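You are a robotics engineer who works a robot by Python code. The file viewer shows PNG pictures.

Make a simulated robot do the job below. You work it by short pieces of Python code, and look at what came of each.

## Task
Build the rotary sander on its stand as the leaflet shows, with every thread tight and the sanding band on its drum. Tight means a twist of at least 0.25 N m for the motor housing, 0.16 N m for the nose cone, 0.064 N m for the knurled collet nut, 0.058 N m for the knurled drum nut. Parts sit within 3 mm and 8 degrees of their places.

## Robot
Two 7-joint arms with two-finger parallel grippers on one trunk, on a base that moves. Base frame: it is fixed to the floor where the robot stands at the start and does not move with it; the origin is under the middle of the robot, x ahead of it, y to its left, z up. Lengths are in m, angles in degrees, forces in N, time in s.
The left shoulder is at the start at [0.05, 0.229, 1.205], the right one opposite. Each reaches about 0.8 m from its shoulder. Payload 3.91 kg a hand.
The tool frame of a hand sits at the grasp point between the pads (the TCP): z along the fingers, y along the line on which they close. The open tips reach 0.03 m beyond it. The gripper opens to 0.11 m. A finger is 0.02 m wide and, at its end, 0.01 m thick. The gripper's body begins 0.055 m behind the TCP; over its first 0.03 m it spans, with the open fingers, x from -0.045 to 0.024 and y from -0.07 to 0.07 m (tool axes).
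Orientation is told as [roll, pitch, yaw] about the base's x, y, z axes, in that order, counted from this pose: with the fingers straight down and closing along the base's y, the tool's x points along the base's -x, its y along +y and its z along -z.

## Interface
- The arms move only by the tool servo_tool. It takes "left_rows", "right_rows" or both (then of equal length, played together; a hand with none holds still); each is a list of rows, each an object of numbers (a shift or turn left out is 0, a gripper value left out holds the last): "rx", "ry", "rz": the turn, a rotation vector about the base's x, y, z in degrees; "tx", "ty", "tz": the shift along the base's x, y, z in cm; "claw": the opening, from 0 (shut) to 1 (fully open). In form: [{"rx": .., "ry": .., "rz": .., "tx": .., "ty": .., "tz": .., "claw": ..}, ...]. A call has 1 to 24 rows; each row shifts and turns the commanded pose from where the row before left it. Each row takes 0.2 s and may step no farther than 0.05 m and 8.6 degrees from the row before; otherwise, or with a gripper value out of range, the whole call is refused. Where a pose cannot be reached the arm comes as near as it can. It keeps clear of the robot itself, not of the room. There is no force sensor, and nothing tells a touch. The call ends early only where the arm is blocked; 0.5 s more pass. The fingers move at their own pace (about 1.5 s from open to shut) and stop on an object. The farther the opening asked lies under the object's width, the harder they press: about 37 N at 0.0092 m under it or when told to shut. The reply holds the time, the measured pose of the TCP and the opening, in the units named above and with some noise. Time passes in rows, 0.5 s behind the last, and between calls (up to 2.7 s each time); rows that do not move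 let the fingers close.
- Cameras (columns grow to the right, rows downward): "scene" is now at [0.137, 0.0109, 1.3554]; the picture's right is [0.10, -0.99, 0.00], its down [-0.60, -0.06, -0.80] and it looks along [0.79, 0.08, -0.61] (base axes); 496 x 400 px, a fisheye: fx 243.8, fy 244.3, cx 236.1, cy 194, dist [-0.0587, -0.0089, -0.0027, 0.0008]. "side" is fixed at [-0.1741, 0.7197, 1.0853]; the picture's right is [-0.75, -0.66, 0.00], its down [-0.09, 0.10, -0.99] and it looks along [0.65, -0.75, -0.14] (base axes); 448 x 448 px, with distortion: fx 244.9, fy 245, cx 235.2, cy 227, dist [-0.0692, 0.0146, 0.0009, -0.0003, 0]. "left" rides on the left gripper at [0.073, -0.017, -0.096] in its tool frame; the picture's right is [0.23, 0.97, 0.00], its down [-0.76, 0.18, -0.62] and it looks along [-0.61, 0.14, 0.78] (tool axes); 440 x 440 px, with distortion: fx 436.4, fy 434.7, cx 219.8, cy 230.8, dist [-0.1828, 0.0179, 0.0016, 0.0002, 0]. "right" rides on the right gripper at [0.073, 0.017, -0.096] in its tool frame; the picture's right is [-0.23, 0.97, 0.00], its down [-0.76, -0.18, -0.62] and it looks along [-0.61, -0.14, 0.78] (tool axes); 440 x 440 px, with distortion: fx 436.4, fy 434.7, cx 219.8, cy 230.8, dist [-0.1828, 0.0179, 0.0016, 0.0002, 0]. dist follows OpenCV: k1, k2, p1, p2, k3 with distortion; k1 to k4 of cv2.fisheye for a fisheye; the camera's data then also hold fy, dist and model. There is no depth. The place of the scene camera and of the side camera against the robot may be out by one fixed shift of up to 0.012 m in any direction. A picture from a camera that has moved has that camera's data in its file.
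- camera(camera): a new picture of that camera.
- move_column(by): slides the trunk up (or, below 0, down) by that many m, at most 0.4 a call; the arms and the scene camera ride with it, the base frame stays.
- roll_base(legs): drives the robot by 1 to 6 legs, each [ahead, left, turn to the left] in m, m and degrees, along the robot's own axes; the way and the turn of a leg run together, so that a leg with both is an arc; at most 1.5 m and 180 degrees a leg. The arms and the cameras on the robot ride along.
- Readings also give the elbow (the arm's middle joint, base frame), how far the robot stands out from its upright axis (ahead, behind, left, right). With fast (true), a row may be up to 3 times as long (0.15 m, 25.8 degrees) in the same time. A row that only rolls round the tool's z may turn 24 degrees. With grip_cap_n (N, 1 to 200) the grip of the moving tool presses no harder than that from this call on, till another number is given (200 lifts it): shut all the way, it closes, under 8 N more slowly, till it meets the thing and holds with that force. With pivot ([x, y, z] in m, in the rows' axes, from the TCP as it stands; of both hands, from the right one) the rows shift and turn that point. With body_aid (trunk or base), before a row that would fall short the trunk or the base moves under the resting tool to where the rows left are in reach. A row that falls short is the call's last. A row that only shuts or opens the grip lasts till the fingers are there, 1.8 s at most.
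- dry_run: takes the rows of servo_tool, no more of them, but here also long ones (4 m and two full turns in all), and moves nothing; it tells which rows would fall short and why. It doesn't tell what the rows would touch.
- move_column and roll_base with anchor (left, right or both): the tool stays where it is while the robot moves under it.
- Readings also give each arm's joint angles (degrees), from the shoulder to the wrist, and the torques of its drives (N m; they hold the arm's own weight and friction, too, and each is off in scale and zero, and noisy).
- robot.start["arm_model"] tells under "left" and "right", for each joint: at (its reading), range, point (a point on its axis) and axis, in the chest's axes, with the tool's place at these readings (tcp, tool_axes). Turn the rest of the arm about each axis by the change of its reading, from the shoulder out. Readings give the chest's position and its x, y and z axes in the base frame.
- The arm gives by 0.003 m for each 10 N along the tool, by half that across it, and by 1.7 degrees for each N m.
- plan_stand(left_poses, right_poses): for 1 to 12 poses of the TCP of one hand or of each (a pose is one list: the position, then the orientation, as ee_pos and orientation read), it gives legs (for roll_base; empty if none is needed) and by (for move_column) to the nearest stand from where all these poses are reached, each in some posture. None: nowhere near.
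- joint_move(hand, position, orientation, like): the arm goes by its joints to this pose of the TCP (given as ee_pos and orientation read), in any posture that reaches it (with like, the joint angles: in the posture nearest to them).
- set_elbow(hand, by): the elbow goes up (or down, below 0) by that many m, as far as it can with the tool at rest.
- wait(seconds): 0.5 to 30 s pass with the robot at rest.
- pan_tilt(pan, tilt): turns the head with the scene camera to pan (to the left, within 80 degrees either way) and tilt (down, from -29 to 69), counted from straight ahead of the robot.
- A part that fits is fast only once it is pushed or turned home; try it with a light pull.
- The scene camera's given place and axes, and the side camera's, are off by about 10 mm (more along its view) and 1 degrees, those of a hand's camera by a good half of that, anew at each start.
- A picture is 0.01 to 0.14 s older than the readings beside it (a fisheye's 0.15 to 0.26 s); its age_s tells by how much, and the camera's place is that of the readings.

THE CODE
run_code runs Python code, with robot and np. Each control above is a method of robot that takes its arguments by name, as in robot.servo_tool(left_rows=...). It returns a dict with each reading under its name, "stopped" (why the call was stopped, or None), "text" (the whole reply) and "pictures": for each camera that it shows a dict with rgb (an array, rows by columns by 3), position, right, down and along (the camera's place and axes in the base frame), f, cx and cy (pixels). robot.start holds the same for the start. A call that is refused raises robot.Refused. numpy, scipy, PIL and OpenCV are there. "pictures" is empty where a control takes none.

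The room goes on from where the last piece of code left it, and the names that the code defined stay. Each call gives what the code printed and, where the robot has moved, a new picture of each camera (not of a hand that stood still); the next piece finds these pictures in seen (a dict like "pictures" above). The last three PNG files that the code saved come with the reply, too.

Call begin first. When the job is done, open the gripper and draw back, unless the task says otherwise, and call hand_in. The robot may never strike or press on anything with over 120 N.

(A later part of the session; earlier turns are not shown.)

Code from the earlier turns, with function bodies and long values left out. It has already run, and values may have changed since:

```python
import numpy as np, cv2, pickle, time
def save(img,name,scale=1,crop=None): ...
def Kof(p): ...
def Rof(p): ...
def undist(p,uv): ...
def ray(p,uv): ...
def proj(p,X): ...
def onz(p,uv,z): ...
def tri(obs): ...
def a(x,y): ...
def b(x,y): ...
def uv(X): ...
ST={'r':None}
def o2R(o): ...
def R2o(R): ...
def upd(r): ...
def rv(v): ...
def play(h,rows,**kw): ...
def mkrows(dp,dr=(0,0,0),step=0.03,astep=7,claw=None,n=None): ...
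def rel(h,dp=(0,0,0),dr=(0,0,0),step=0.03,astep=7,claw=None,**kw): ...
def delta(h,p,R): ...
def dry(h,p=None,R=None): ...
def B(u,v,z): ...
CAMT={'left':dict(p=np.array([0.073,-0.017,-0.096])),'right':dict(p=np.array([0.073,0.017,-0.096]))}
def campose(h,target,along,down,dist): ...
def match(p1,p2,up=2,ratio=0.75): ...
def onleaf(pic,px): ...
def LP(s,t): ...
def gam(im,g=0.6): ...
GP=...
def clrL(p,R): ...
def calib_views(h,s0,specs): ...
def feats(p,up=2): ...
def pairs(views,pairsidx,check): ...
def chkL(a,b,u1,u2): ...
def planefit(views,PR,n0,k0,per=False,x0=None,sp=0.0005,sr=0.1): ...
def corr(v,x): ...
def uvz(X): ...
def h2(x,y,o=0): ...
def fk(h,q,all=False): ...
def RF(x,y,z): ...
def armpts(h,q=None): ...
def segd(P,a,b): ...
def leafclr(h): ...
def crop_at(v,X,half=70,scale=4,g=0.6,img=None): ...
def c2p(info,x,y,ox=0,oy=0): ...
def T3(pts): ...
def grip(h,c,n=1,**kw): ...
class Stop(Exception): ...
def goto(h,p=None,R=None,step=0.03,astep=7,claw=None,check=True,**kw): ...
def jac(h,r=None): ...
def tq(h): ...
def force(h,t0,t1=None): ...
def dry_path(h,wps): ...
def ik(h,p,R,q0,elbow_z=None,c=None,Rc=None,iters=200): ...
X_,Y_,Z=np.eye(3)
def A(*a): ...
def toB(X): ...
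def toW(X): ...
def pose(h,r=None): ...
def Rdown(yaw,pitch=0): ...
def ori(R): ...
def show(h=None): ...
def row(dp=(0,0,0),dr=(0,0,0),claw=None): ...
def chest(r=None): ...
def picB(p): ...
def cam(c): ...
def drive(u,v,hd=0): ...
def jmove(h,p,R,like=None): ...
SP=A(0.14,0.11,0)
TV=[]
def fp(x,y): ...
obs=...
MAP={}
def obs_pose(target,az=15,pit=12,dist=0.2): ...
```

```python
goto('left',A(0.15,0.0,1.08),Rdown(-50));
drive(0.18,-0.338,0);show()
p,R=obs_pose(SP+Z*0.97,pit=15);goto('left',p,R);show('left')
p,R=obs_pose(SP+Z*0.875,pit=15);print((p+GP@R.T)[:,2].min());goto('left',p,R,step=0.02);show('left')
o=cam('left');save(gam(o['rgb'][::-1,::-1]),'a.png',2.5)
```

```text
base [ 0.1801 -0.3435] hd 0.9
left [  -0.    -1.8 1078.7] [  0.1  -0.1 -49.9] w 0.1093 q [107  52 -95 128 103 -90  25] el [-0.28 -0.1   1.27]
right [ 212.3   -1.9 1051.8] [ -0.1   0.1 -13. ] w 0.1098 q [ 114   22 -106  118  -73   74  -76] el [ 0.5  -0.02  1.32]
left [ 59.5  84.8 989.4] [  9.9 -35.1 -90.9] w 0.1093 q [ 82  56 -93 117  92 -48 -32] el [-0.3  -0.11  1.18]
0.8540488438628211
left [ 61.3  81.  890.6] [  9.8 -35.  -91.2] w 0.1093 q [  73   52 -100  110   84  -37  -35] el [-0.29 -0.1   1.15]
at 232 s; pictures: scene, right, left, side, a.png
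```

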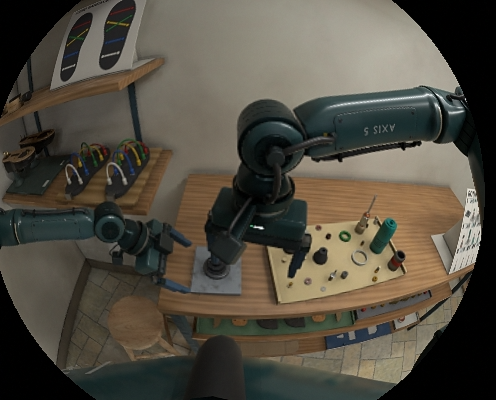

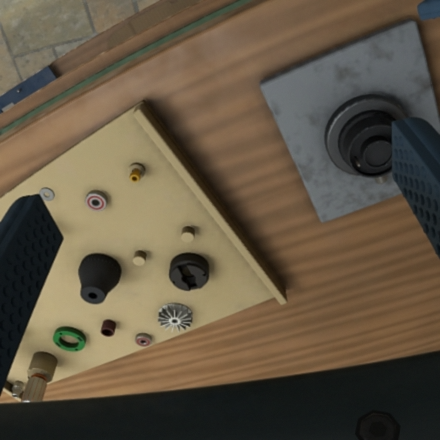

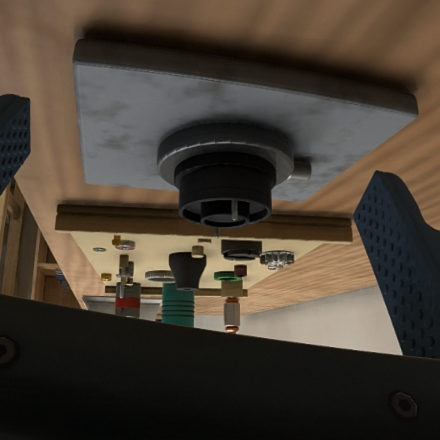

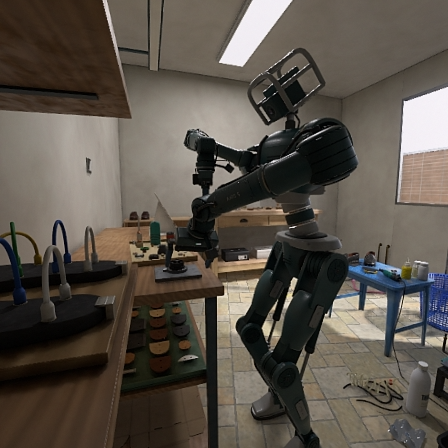

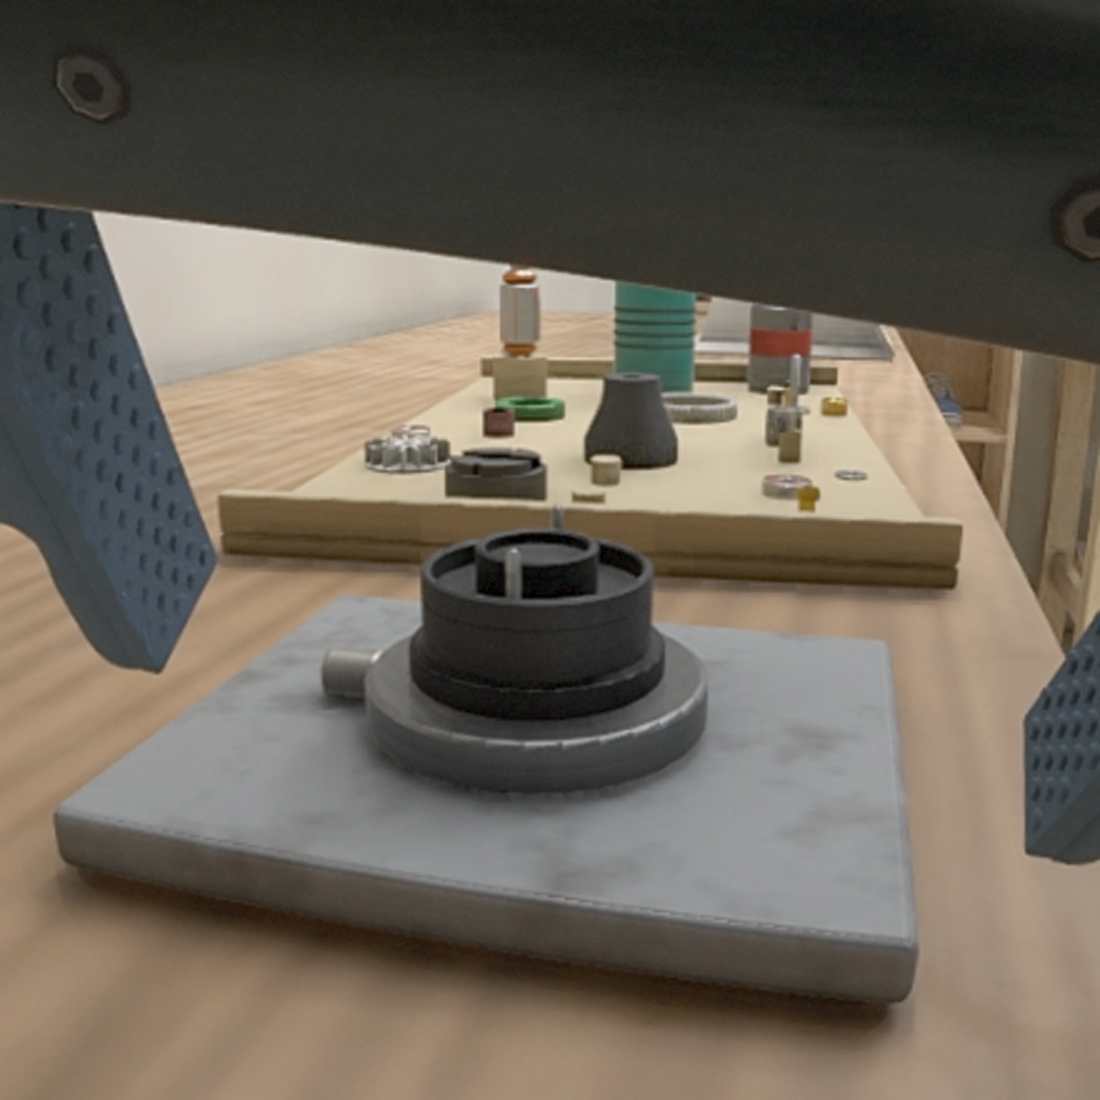

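```python
lib4 = r'''
def gam(im,g=0.6): return (255*np.clip(np.asarray(im)/255.,0,1)**g).astype(np.uint8)
def camN(c,n=4):
    vs=[cam(c) for _ in range(n)];v=vs[-1];v['rgb']=np.mean([x['rgb'] for x in vs],0).astype(np.float32);return v
def projf(v,X):
    Xc=(X-v['position'])@Rof(v);x=Xc[...,0]/Xc[...,2];y=Xc[...,1]/Xc[...,2];k=v['dist'];r2=x*x+y*y
    d=1+k[0]*r2+k[1]*r2*r2+k[4]*r2**3
    xd=x*d+2*k[2]*x*y+k[3]*(r2+2*x*x);yd=y*d+k[2]*(r2+2*y*y)+2*k[3]*x*y
    return np.stack([v['f']*xd+v['cx'],v['fy']*yd+v['cy']],-1)
class Rect:
    # metric picture on the plane through O spanned by ex (right) and ey (up); a,b in mm
    def __init__(s,v,O,ex,ey,ar,br,k=10,g=0.6,grid=5,auto=True):
        s.v,s.O,s.ex,s.ey,s.ar,s.br,s.k=v,np.asarray(O,float),ex,ey,ar,br,k
        a=ar[0]+(np.arange(int((ar[1]-ar[0])*k)))/k;b=br[1]-(np.arange(int((br[1]-br[0])*k)))/k
        X=s.O+a[None,:,None]*ex/1000+b[:,None,None]*ey/1000
        uvp=projf(v,X).astype(np.float32)
        s.raw=cv2.remap(np.asarray(v['rgb'],np.float32),uvp[...,0],uvp[...,1],cv2.INTER_CUBIC)
        im=np.clip(s.raw,0,None)
        if auto: im=im*min(4,250/max(1,np.percentile(im,99.7)))
        s.im=gam(im,g).copy()
        if grid:
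            H,W=s.im.shape[:2]
            for t in range(int(np.ceil(ar[0])),int(ar[1])+1):
                x=int(round((t-ar[0])*k));L=12 if t%grid==0 else 5
                if k>=5 or t%grid==0: cv2.line(s.im,(x,H-1),(x,H-L),(255,255,0),1)
                if t%(grid*(1 if k>7 else 2))==0: cv2.putText(s.im,str(t),(x-10,H-16),0,0.4,(255,255,0),1,cv2.LINE_AA)
            for t in range(int(np.ceil(br[0])),int(br[1])+1):
                y=int(round((br[1]-t)*k));L=12 if t%grid==0 else 5
                if k>=5 or t%grid==0: cv2.line(s.im,(0,y),(L,y),(255,255,0),1)
                if t%(grid*(1 if k>7 else 2))==0: cv2.putText(s.im,str(t),(14,y+4),0,0.4,(255,255,0),1,cv2.LINE_AA)
    def ab(s,X):
        X=np.atleast_2d(X);n=np.cross(s.ex,s.ey);o=s.v['position'];d=X-o
        Y=o+d*(((s.O-o)@n)/(d@n))[:,None]-s.O
        return np.c_[Y@s.ex,Y@s.ey]*1000
    def px(s,X):
        q=s.ab(X);return np.c_[(q[:,0]-s.ar[0])*s.k,(s.br[1]-q[:,1])*s.k]
    def p2ab(s,x,y): return np.array([s.ar[0]+x/s.k,s.br[1]-y/s.k])
    def p2X(s,x,y): a,b=s.p2ab(x,y);return s.O+(a*s.ex+b*s.ey)/1000
    def dots(s,X,col=(255,0,0),r=1):
        for x,y in s.px(X): cv2.circle(s.im,(int(round(x*16)),int(round(y*16))),r*16,col,-1,cv2.LINE_AA,4)
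        return s
    def circ(s,c,r,col=(255,0,0),n=36):
        t=np.linspace(0,2*np.pi,n,endpoint=False);return s.dots(np.asarray(c)+r*np.c_[np.cos(t),np.sin(t),0*t],col)
    def axis(s,c,z0,z1,col=(0,255,255)):
        return s.dots(np.array([[c[0],c[1],z] for z in np.arange(z0,z1,0.001)]),col)
def side(v,P,w,z0,z1,k=10,**kw):
    d=np.asarray(P)[:2]-v['position'][:2];d=d/np.linalg.norm(d)
    return Rect(v,[P[0],P[1],0],A(d[1],-d[0],0),Z,(-w,w),(z0,z1),k,**kw)
def top(v,P,w,k=10,**kw): return Rect(v,P,X_,Y_,(-w,w),(-w,w),k,**kw)
def sv(name,*rs):
    ims=[r.im if isinstance(r,Rect) else r for r in rs];H=max(i.shape[0] for i in ims)
    save(np.hstack([np.pad(i,((0,H-i.shape[0]),(0,4),(0,0))) for i in ims]),name)
'''
open('lib4.py','w').write(lib4);exec(lib4)
grip('right',0.3)
goto('right',SP+Z*1.0,Rdown(-30));goto('right',SP+Z*0.915,Rdown(-30),step=0.02);show()
a1=cam('left');a2=cam('left');print('noise between frames',np.abs(a1['rgb'].astype(float)-a2['rgb']).mean(),a1['position']-a2['position'])
o=camN('left');h=camN('right')
sv('a.png',side(o,SP,38,825,905,10),top(h,SP+Z*0.864,35,10))
```

```text
left [ 61.1  80.9 891. ] [  9.8 -35.  -91.2] w 0.1093 q [  73   52 -100  110   84  -37  -35] el [-0.29 -0.1   1.15]
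right [140.4 110.3 915.7] [  0.   -0.3 -30.3] w 0.0327 q [  95    3 -116   81  -81   66  -74] el [0.4  0.02 1.23]
noise between frames 8.350447658402205 [0. 0. 0.]
at 236 s; pictures: scene, right, side, a.png
```

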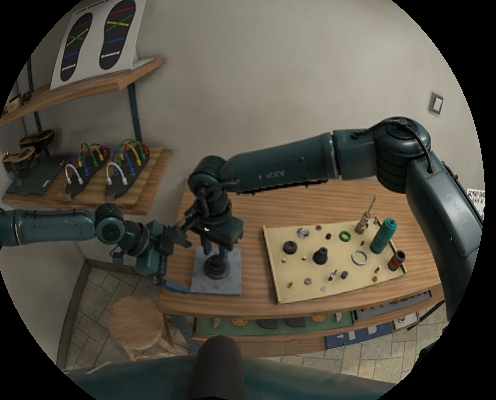

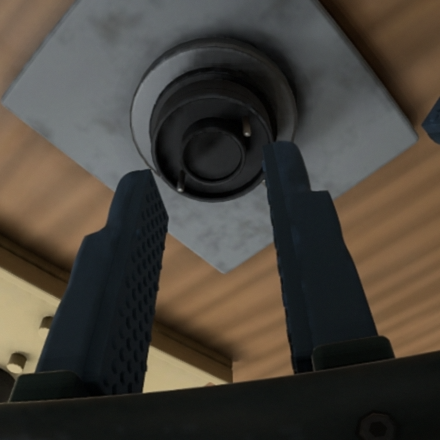

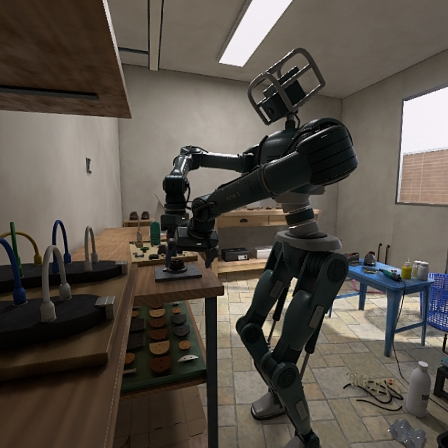

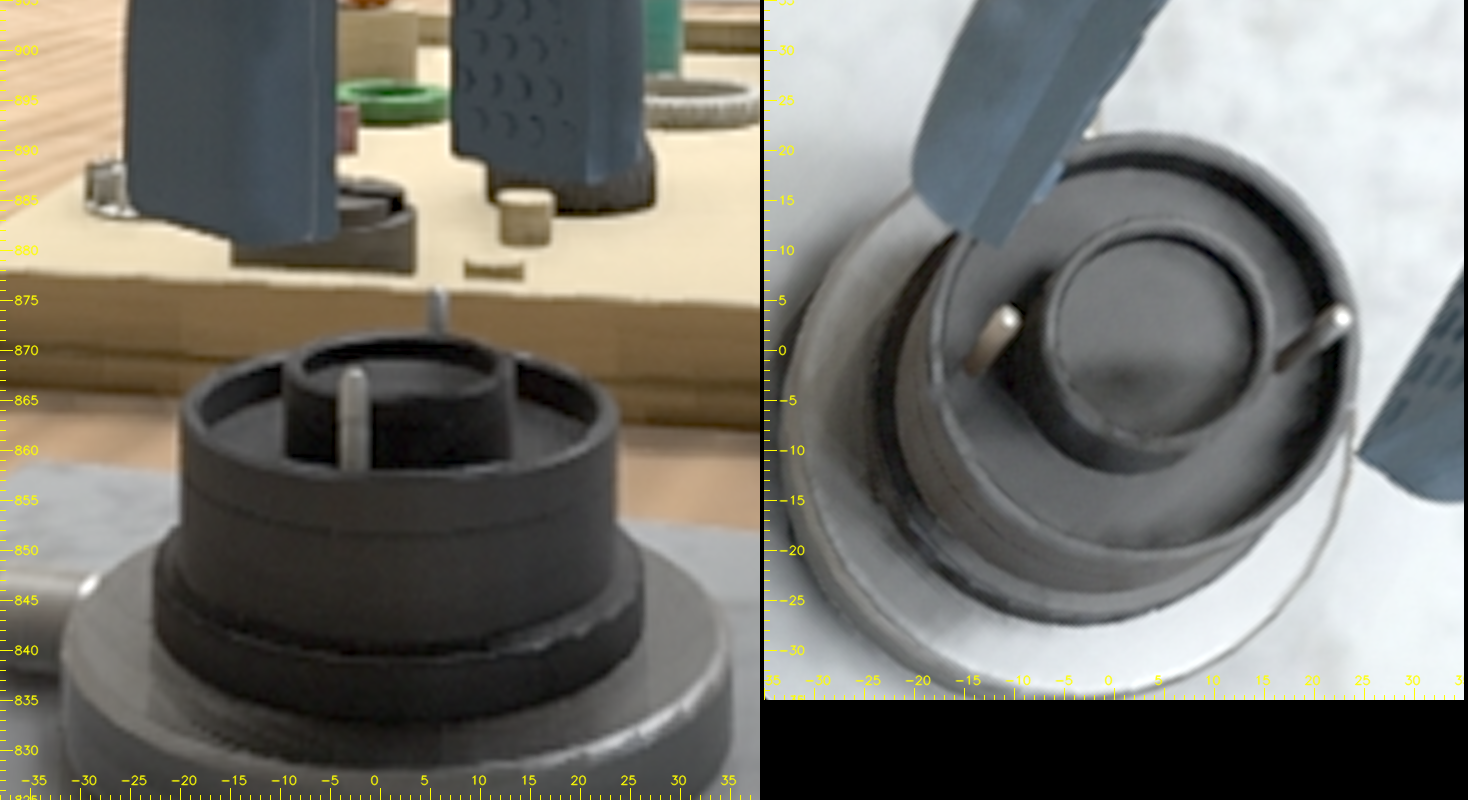

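```python
goto('right',SP+Z*0.925,Rdown(15))
p,R=obs_pose(SP+Z*0.9,pit=15,dist=0.25);goto('left',p,R)
p,R=obs_pose(SP+Z*1.035,pit=0,dist=0.3);goto('left',p,R);show()
o=camN('left');pr=pose('right')[0]
sv('a.png',side(o,pr,120,880,1110,4,grid=10));print(pr)
```

```text
left [ -35.1   53.4 1034.2] [ 15.7 -49.  -94.8] w 0.1093 q [ 76  80 -85 120 122 -45 -66] el [-0.35 -0.22  1.19]
right [138.5 111.8 924. ] [ 0.1  0.1 15.2] w 0.0327 q [  94    4 -112   81  -82   69 -120] el [0.41 0.02 1.22]
[0.1385 0.1118 0.924 ]
at 240 s; pictures: scene, right, left, side, a.png
```

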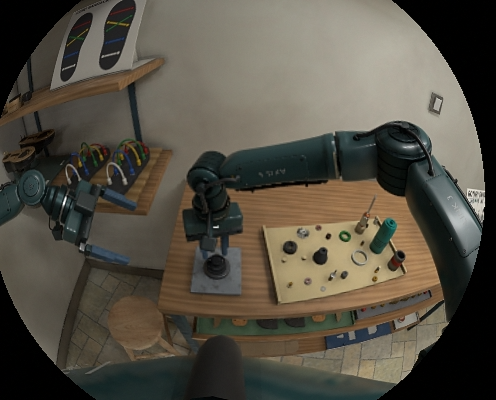

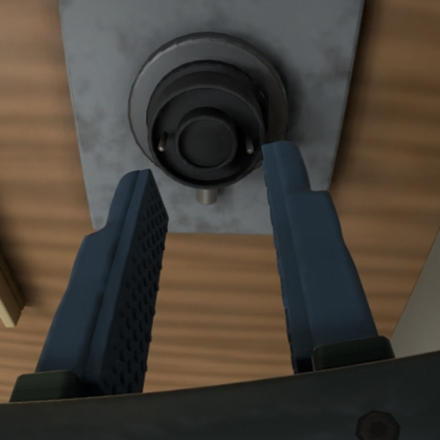

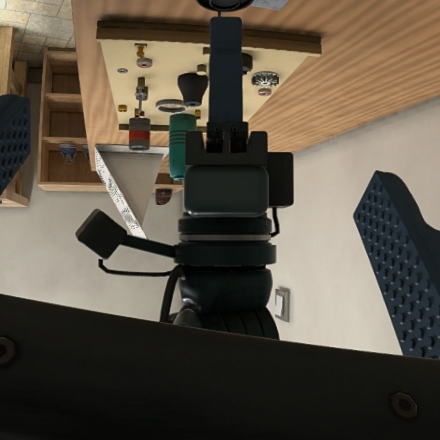

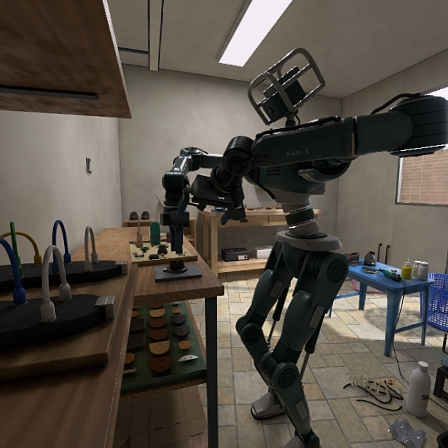

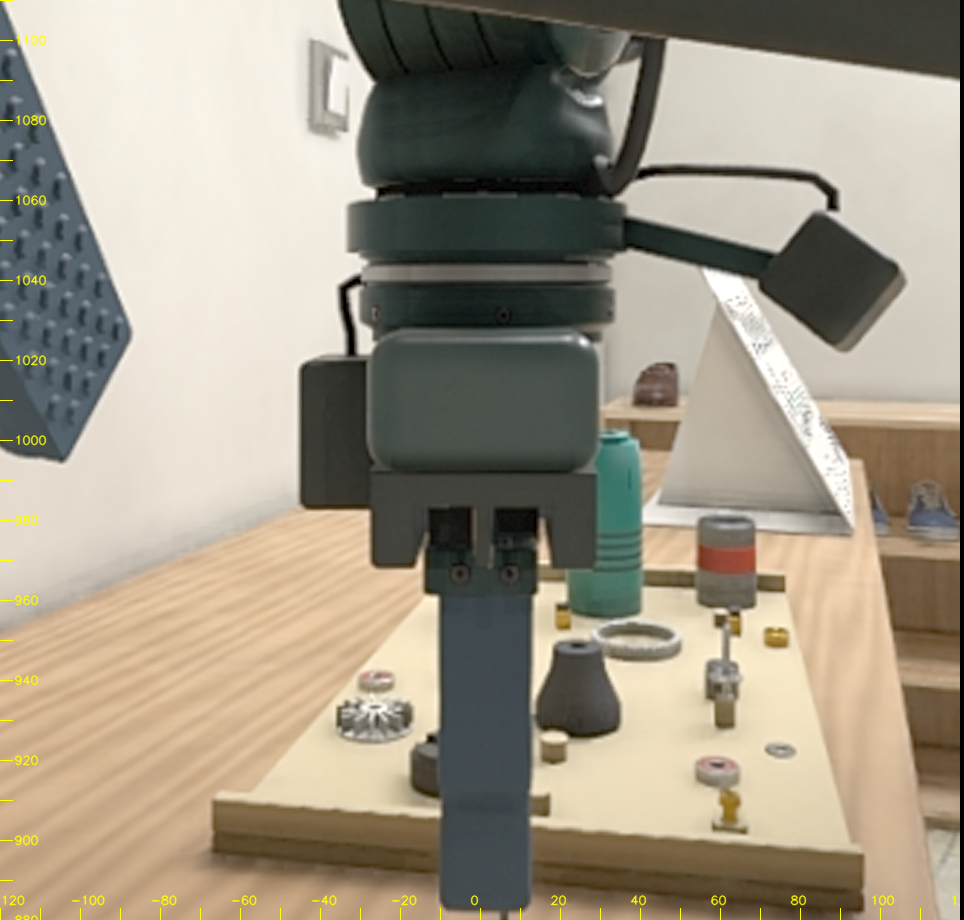

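```python
ZF=0.827
OBS={ # x,y,r,top
'housing':[(.6152,.1694,.025,.939)],'rotor':[(.5765,.245,.013,.905),(.5765,.245,.004,.985)],'stator':[(.6575,.099,.02,.877)],'cone':[(.4123,.1425,.021,.868)],
'mandrel':[(.4302,.0754,.008,.875)],'cnut':[(.4704,.0825,.008,.845)],'ring':[(.5395,.1377,.027,.835)],'board':[(.5106,.2141,.02,.836)],'brush1':[(.5641,.1857,.006,.842)],'brush2':[(.582,.0866,.006,.842)],
'peg3':[(.5967,.0967,.006,.837)],'peg1':[(.318,.145,.006,.837)],'peg2':[(.371,.15,.006,.837)],'dnut':[(.5682,.0608,.008,.835)],'band':[(.4548,.2159,.008,.842)],'bearS':[(.4332,.2513,.009,.835)],'bearL':[(.367,.0748,.01,.834)],
'fan':[(.3827,.2492,.019,.838)],'holder':[(.335,.178,.02,.846)],'collet':[(.321,.062,.006,.848)],'washer':[(.4037,.0492,.007,.829)],'drum':[(.6045,.2527,.007,.843)],'spindle':[(.645,.268,.007,.852)]}
def cloud(skip=()):
    P=[];N=[];t=np.linspace(0,2*np.pi,16,endpoint=False)
    for k,cs in OBS.items():
        if k in skip: continue
        for x,y,r,zt in cs:
            for z in np.r_[np.arange(ZF,zt,0.006),zt]:
                P.append(np.c_[x+r*np.cos(t),y+r*np.sin(t),z+0*t]);N+=[k]*16
    for a_,b_ in(((.2876,.016),(.2673,.256)),((.6707,.299),(.6913,.053))):
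        s_=np.linspace(0,1,60)[:,None];P.append(np.c_[np.array(a_)*(1-s_)+np.array(b_)*s_,np.full(60,.838)]);N+=['rim']*60
    return np.vstack(P),np.array(N)
def clear(p,R,w,skip=(),h='right'):
    P,N=cloud(skip);L=(P-p)@R;sg=1 if h=='right' else -1
    bx=[((-.011,.011),(w/2,w/2+.011),(.0,.03)),((-.011,.011),(-w/2-.011,-w/2),(.0,.03)),((-.011,.011),(w/2,w/2+.02),(-.05,.008)),((-.011,.011),(-w/2-.02,-w/2),(-.05,.008)),((-.024,.024),(-.07,.07),(-.11,-.05)),((-.046,-.024),(-.045,.045),(-.1,-.056)),((-.037,.037),(-.037,.037),(-.2,-.11)),((.03,.107),tuple(sorted((-.005*sg,.045*sg))),(-.14,-.096))]
    D=np.min([np.linalg.norm(np.maximum(0,np.maximum(np.array(b)[:,0]-L,L-np.array(b)[:,1])),axis=1) for b in bx],0)
    i=D.argmin();return round(D[i]*1000,1),str(N[i])
def yawscan(P,ztip,w,skip,yaws=range(-200,70,15)):
    print([(y,)+clear(A(P[0],P[1],ztip+0.03),Rdown(y),w,skip) for y in yaws])
yawscan(MAP['ring'],ZF+0.001,0.064,['ring'])
yawscan(MAP['board'],ZF+0.001,0.05,['board'])
p,R=obs_pose(SP+Z*0.9,pit=15,dist=0.25);goto('left',p,R)
OBSLOW=obs_pose(SP+Z*0.875,pit=15);goto('left',*OBSLOW,step=0.02)
goto('right',SP+Z*1.0,Rdown(-10),claw=0.6);show()
```

```text
[(-200, np.float64(2.5), 'rotor'), (-185, np.float64(0.0), 'housing'), (-170, np.float64(0.0), 'housing'), (-155, np.float64(0.0), 'housing'), (-140, np.float64(0.0), 'housing'), (-125, np.float64(0.0), 'housing'), (-110, np.float64(0.0), 'housing'), (-95, np.float64(1.7), 'housing'), (-80, np.float64(9.4), 'housing'), (-65, np.float64(11.0), 'housing'), (-50, np.float64(7.4), 'housing'), (-35, np.float64(0.0), 'housing'), (-20, np.float64(0.0), 'housing'), (-5, np.float64(0.0), 'housing'), (10, np.float64(0.0), 'housing'), (25, np.float64(0.0), 'housing'), (40, np.float64(0.0), 'housing'), (55, np.float64(0.0), 'housing')]
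[(-200, np.float64(2.4), 'rotor'), (-185, np.float64(3.0), 'rotor'), (-170, np.float64(0.0), 'rotor'), (-155, np.float64(0.0), 'rotor'), (-140, np.float64(0.0), 'rotor'), (-125, np.float64(3.0), 'rotor'), (-110, np.float64(4.6), 'rotor'), (-95, np.float64(9.9), 'rotor'), (-80, np.float64(14.6), 'rotor'), (-65, np.float64(16.5), 'rotor'), (-50, np.float64(13.0), 'brush1'), (-35, np.float64(10.0), 'rotor'), (-20, np.float64(4.5), 'rotor'), (-5, np.float64(3.0), 'rotor'), (10, np.float64(0.0), 'rotor'), (25, np.float64(0.0), 'rotor'), (40, np.float64(0.0), 'rotor'), (55, np.float64(3.0), 'rotor')]
left [ 60.8  83.1 894.6] [  9.8 -35.1 -91.1] w 0.1093 q [ 72  52 -99 110  85 -38 -35] el [-0.29 -0.1   1.15]
right [ 140.5  110.6 1000.3] [  0.1  -0.2 -10.4] w 0.0656 q [ 102    6 -109   84  -76   74  -95] el [0.41 0.02 1.27]
at 244 s; pictures: scene, right, left, side
```

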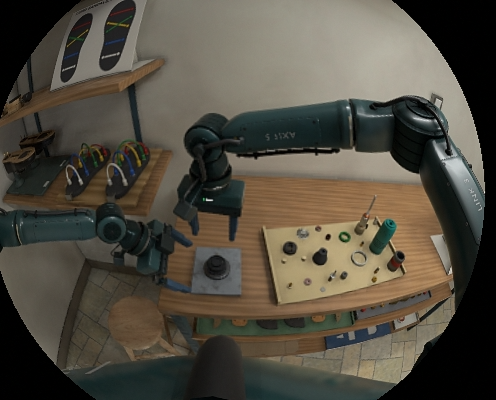

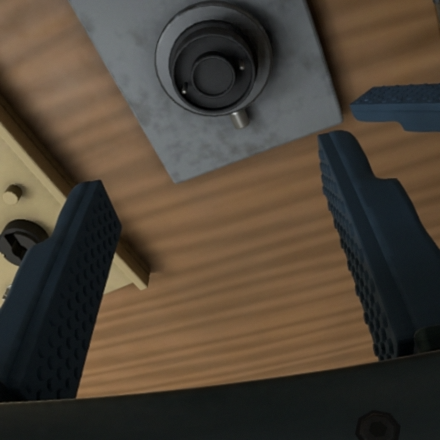

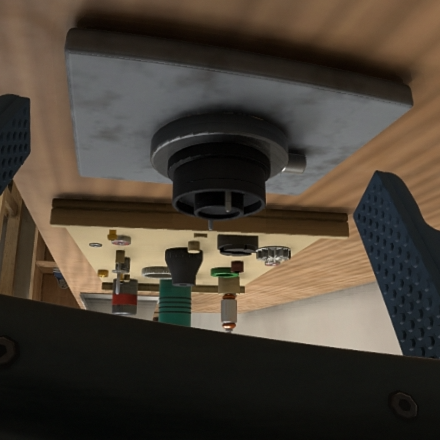

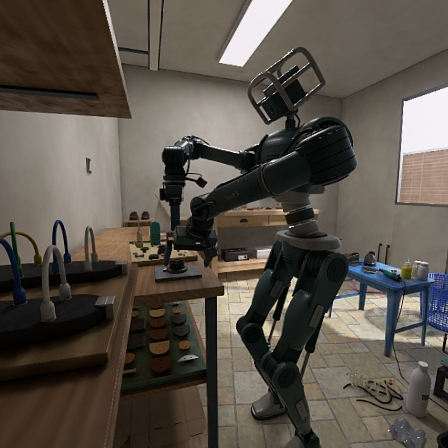

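```python
def clear2(*a,**k):
    c=clear(*a,**k);return float(c[0]),c[1]
def yawscan(P,ztip,w,skip,yaws=range(-200,70,15)):
    print([(y,)+clear2(A(P[0],P[1],ztip+0.03),Rdown(y),w,skip) for y in yaws])
def sgo(p,R=None,skip=(),mind=4,h='right',**kw):
    p0,R0_=pose(h);R=R0_ if R is None else R;dp,dr=delta(h,p,R);w=max(ST['r'][h+'_gripper_width'],kw.get('claw',0)*0.11 if kw.get('claw') else 0)
    c=min(clear2(p0+dp*t,rv(dr*t)@R0_,w,skip,h) for t in np.linspace(0.05,1,20))
    if c[0]<mind: raise Stop(f'clearance {c}')
    return goto(h,p,R,**kw)
sgo(A(0.42,0.11,0.98),Rdown(-65))
R=Rdown(-65);P=MAP['ring'];sgo(A(P[0],P[1],0.93)+R[:,0]*0.015,R)
sgo(A(P[0],P[1],0.89)+R[:,0]*0.012,R,step=0.015);show('right')
h1=camN('right')
P=MAP['board'];sgo(A(0.49,0.15,0.92),R);sgo(A(P[0],P[1],0.92)+R[:,0]*0.02,R);sgo(A(P[0],P[1],0.89)+R[:,0]*0.012,R,step=0.015);show('right')
h2_=camN('right')
sv('a.png',top(h1,A(*MAP['ring'][:2],0.835),36,10),top(h2_,A(*MAP['board'][:2],0.835),30,12))
```

```text
right [527.  132.9 888.4] [  0.1  -0.2 -64.9] w 0.0656 q [  97   56 -124   91  -86   62  -82] el [ 0.65 -0.1   1.22]
right [499.4 210.1 891.4] [  0.2  -0.2 -65.4] w 0.0656 q [  93   42 -120   71  -78   64  -89] el [ 0.6  -0.05  1.21]
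at 251 s; pictures: scene, right, side, a.png
```

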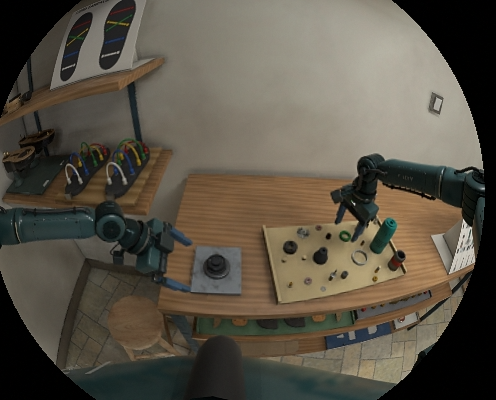

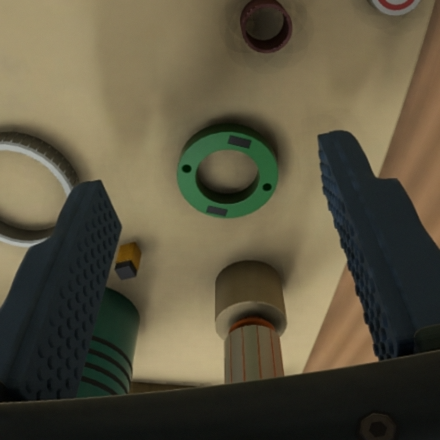

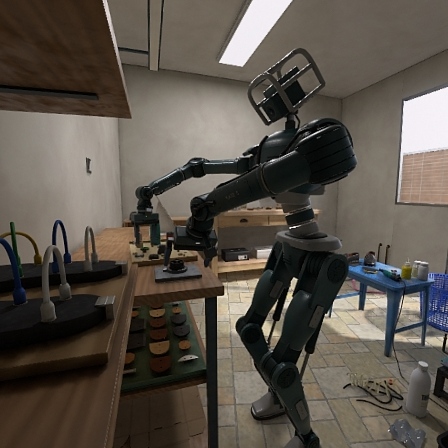

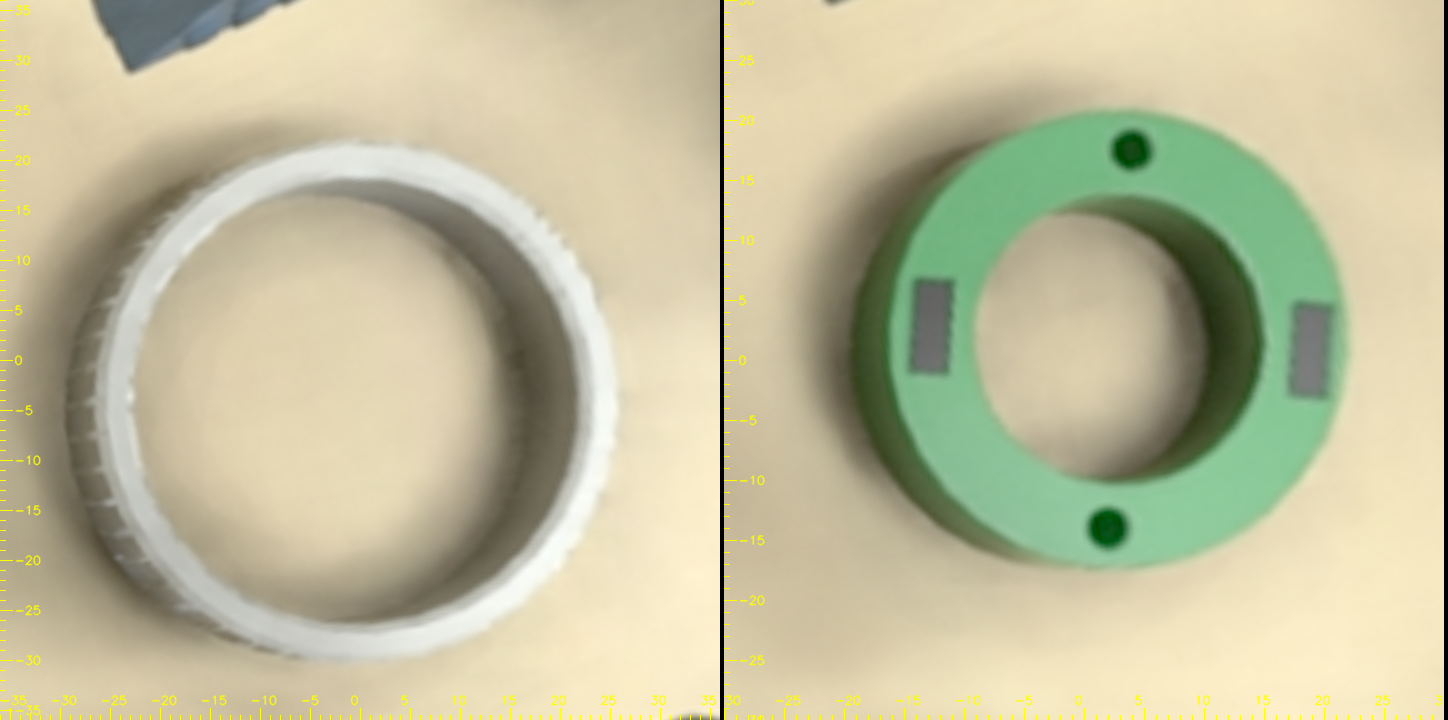

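```python
def tcp_of(v):
    h=v['name'];R=Rof(v)@CAMT[h]['R'].T;return v['position']-R@CAMT[h]['p'],R
def tips(v,w=None):
    p,R=tcp_of(v);w=v['w'] if w is None else w
    return np.array([p+R@A(x,y*w/2,0.03) for x in(-.01,.01) for y in(-1,1)])
MAP['ring']=A(0.5390,0.1335,0.835);MAP['board']=A(0.5106+0.003,0.2141+0.0018,0.835)
OBS['ring']=[(.539,.1335,.026,.835)];OBS['board']=[(.5136,.2159,.019,.835)]
R=Rdown(-65)
sgo(A(0.5,0.14,0.90),R);sgo(A(0.539,0.1335,0.89),R,step=0.015);sgo(A(0.539,0.1335,0.871),R,skip=['ring'],step=0.007);show('right')
h=camN('right');p,Rt=tcp_of(h);print(p)
r1=top(h,A(p[0],p[1],0.835),42,10).circ(A(p[0],p[1],0.835),0.0262).dots(tips(h),(0,255,0),2)
sv('a.png',r1)
```

```text
right [537.4 134.2 873.5] [ -0.1  -0.1 -65.4] w 0.0656 q [  95   56 -124   88  -86   60  -84] el [ 0.65 -0.1   1.21]
[0.537  0.1351 0.8728]
at 255 s; pictures: scene, right, side, a.png
```

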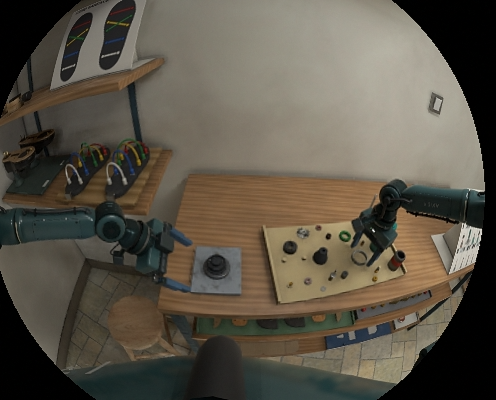

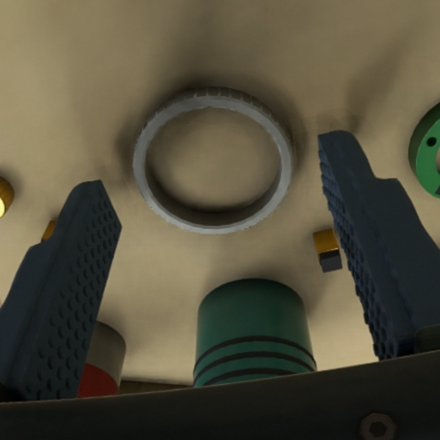

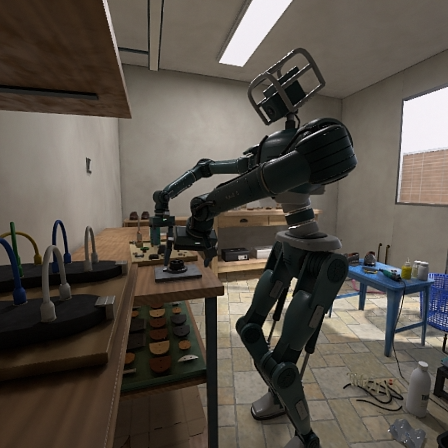

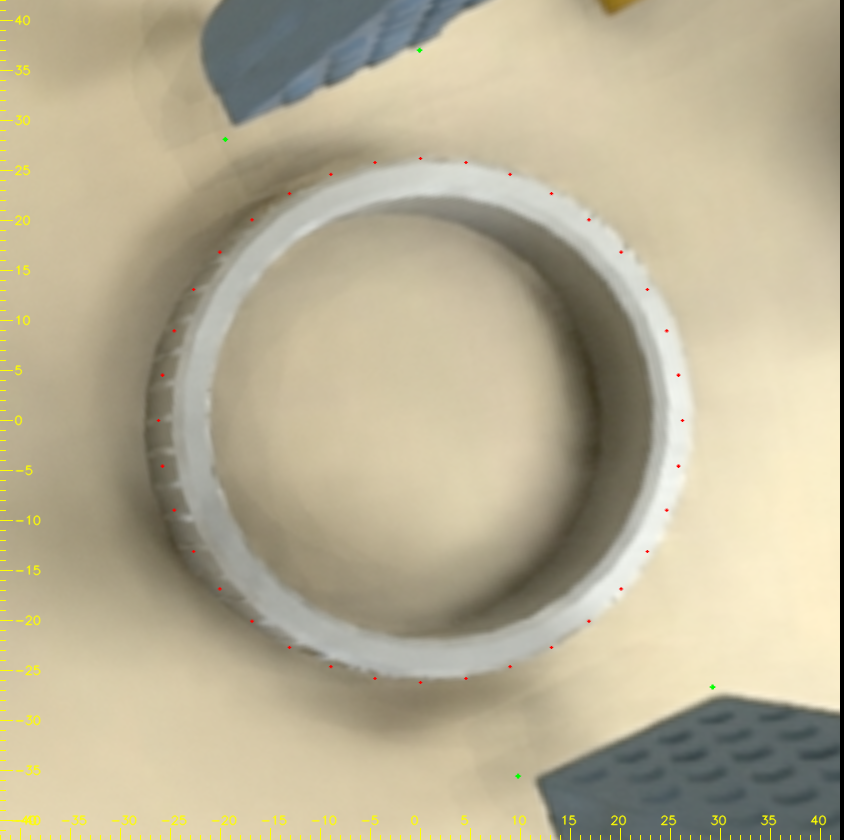

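```python
rel('right',A(0.001,0,0.859-0.873),step=0.005);show('right')
g0=camN('right',2)
grip('right',0.0,grip_cap_n=15);show('right')
g1=camN('right',2)
rel('right',Z*0.03,step=0.008);g2=camN('right',2)
OBS.pop('ring')
sgo(A(0.5,0.125,0.96));sgo(A(0.25,0.11,0.96),Rdown(-30));goto('right',A(0.142,0.109,0.95),Rdown(-30));goto('right',A(0.142,0.109,0.915),Rdown(-30),step=0.012);show('right')
o=camN('left');h=camN('right')
SP=A(0.142,0.109,0)
save(np.hstack([gam(g['rgb']) for g in(g0,g1,g2)]),'b.png')
sv('a.png',side(o,SP,40,835,905,10),top(h,SP+Z*0.864,45,8))
```

```text
right [538.7 134.7 857.8] [ -0.2  -0.1 -65.5] w 0.0656 q [  91   56 -122   87  -87   60  -84] el [ 0.65 -0.1   1.2 ]
right [539.  134.1 859.1] [ -0.3  -0.1 -65.5] w 0.0505 q [  91   56 -122   87  -87   60  -84] el [ 0.65 -0.1   1.2 ]
right [144.  110.6 912.8] [  0.    0.  -29.8] w 0.0505 q [  92    5 -112   81  -84   68  -74] el [0.41 0.02 1.21]
at 264 s; pictures: scene, right, side, b.png, a.png
```

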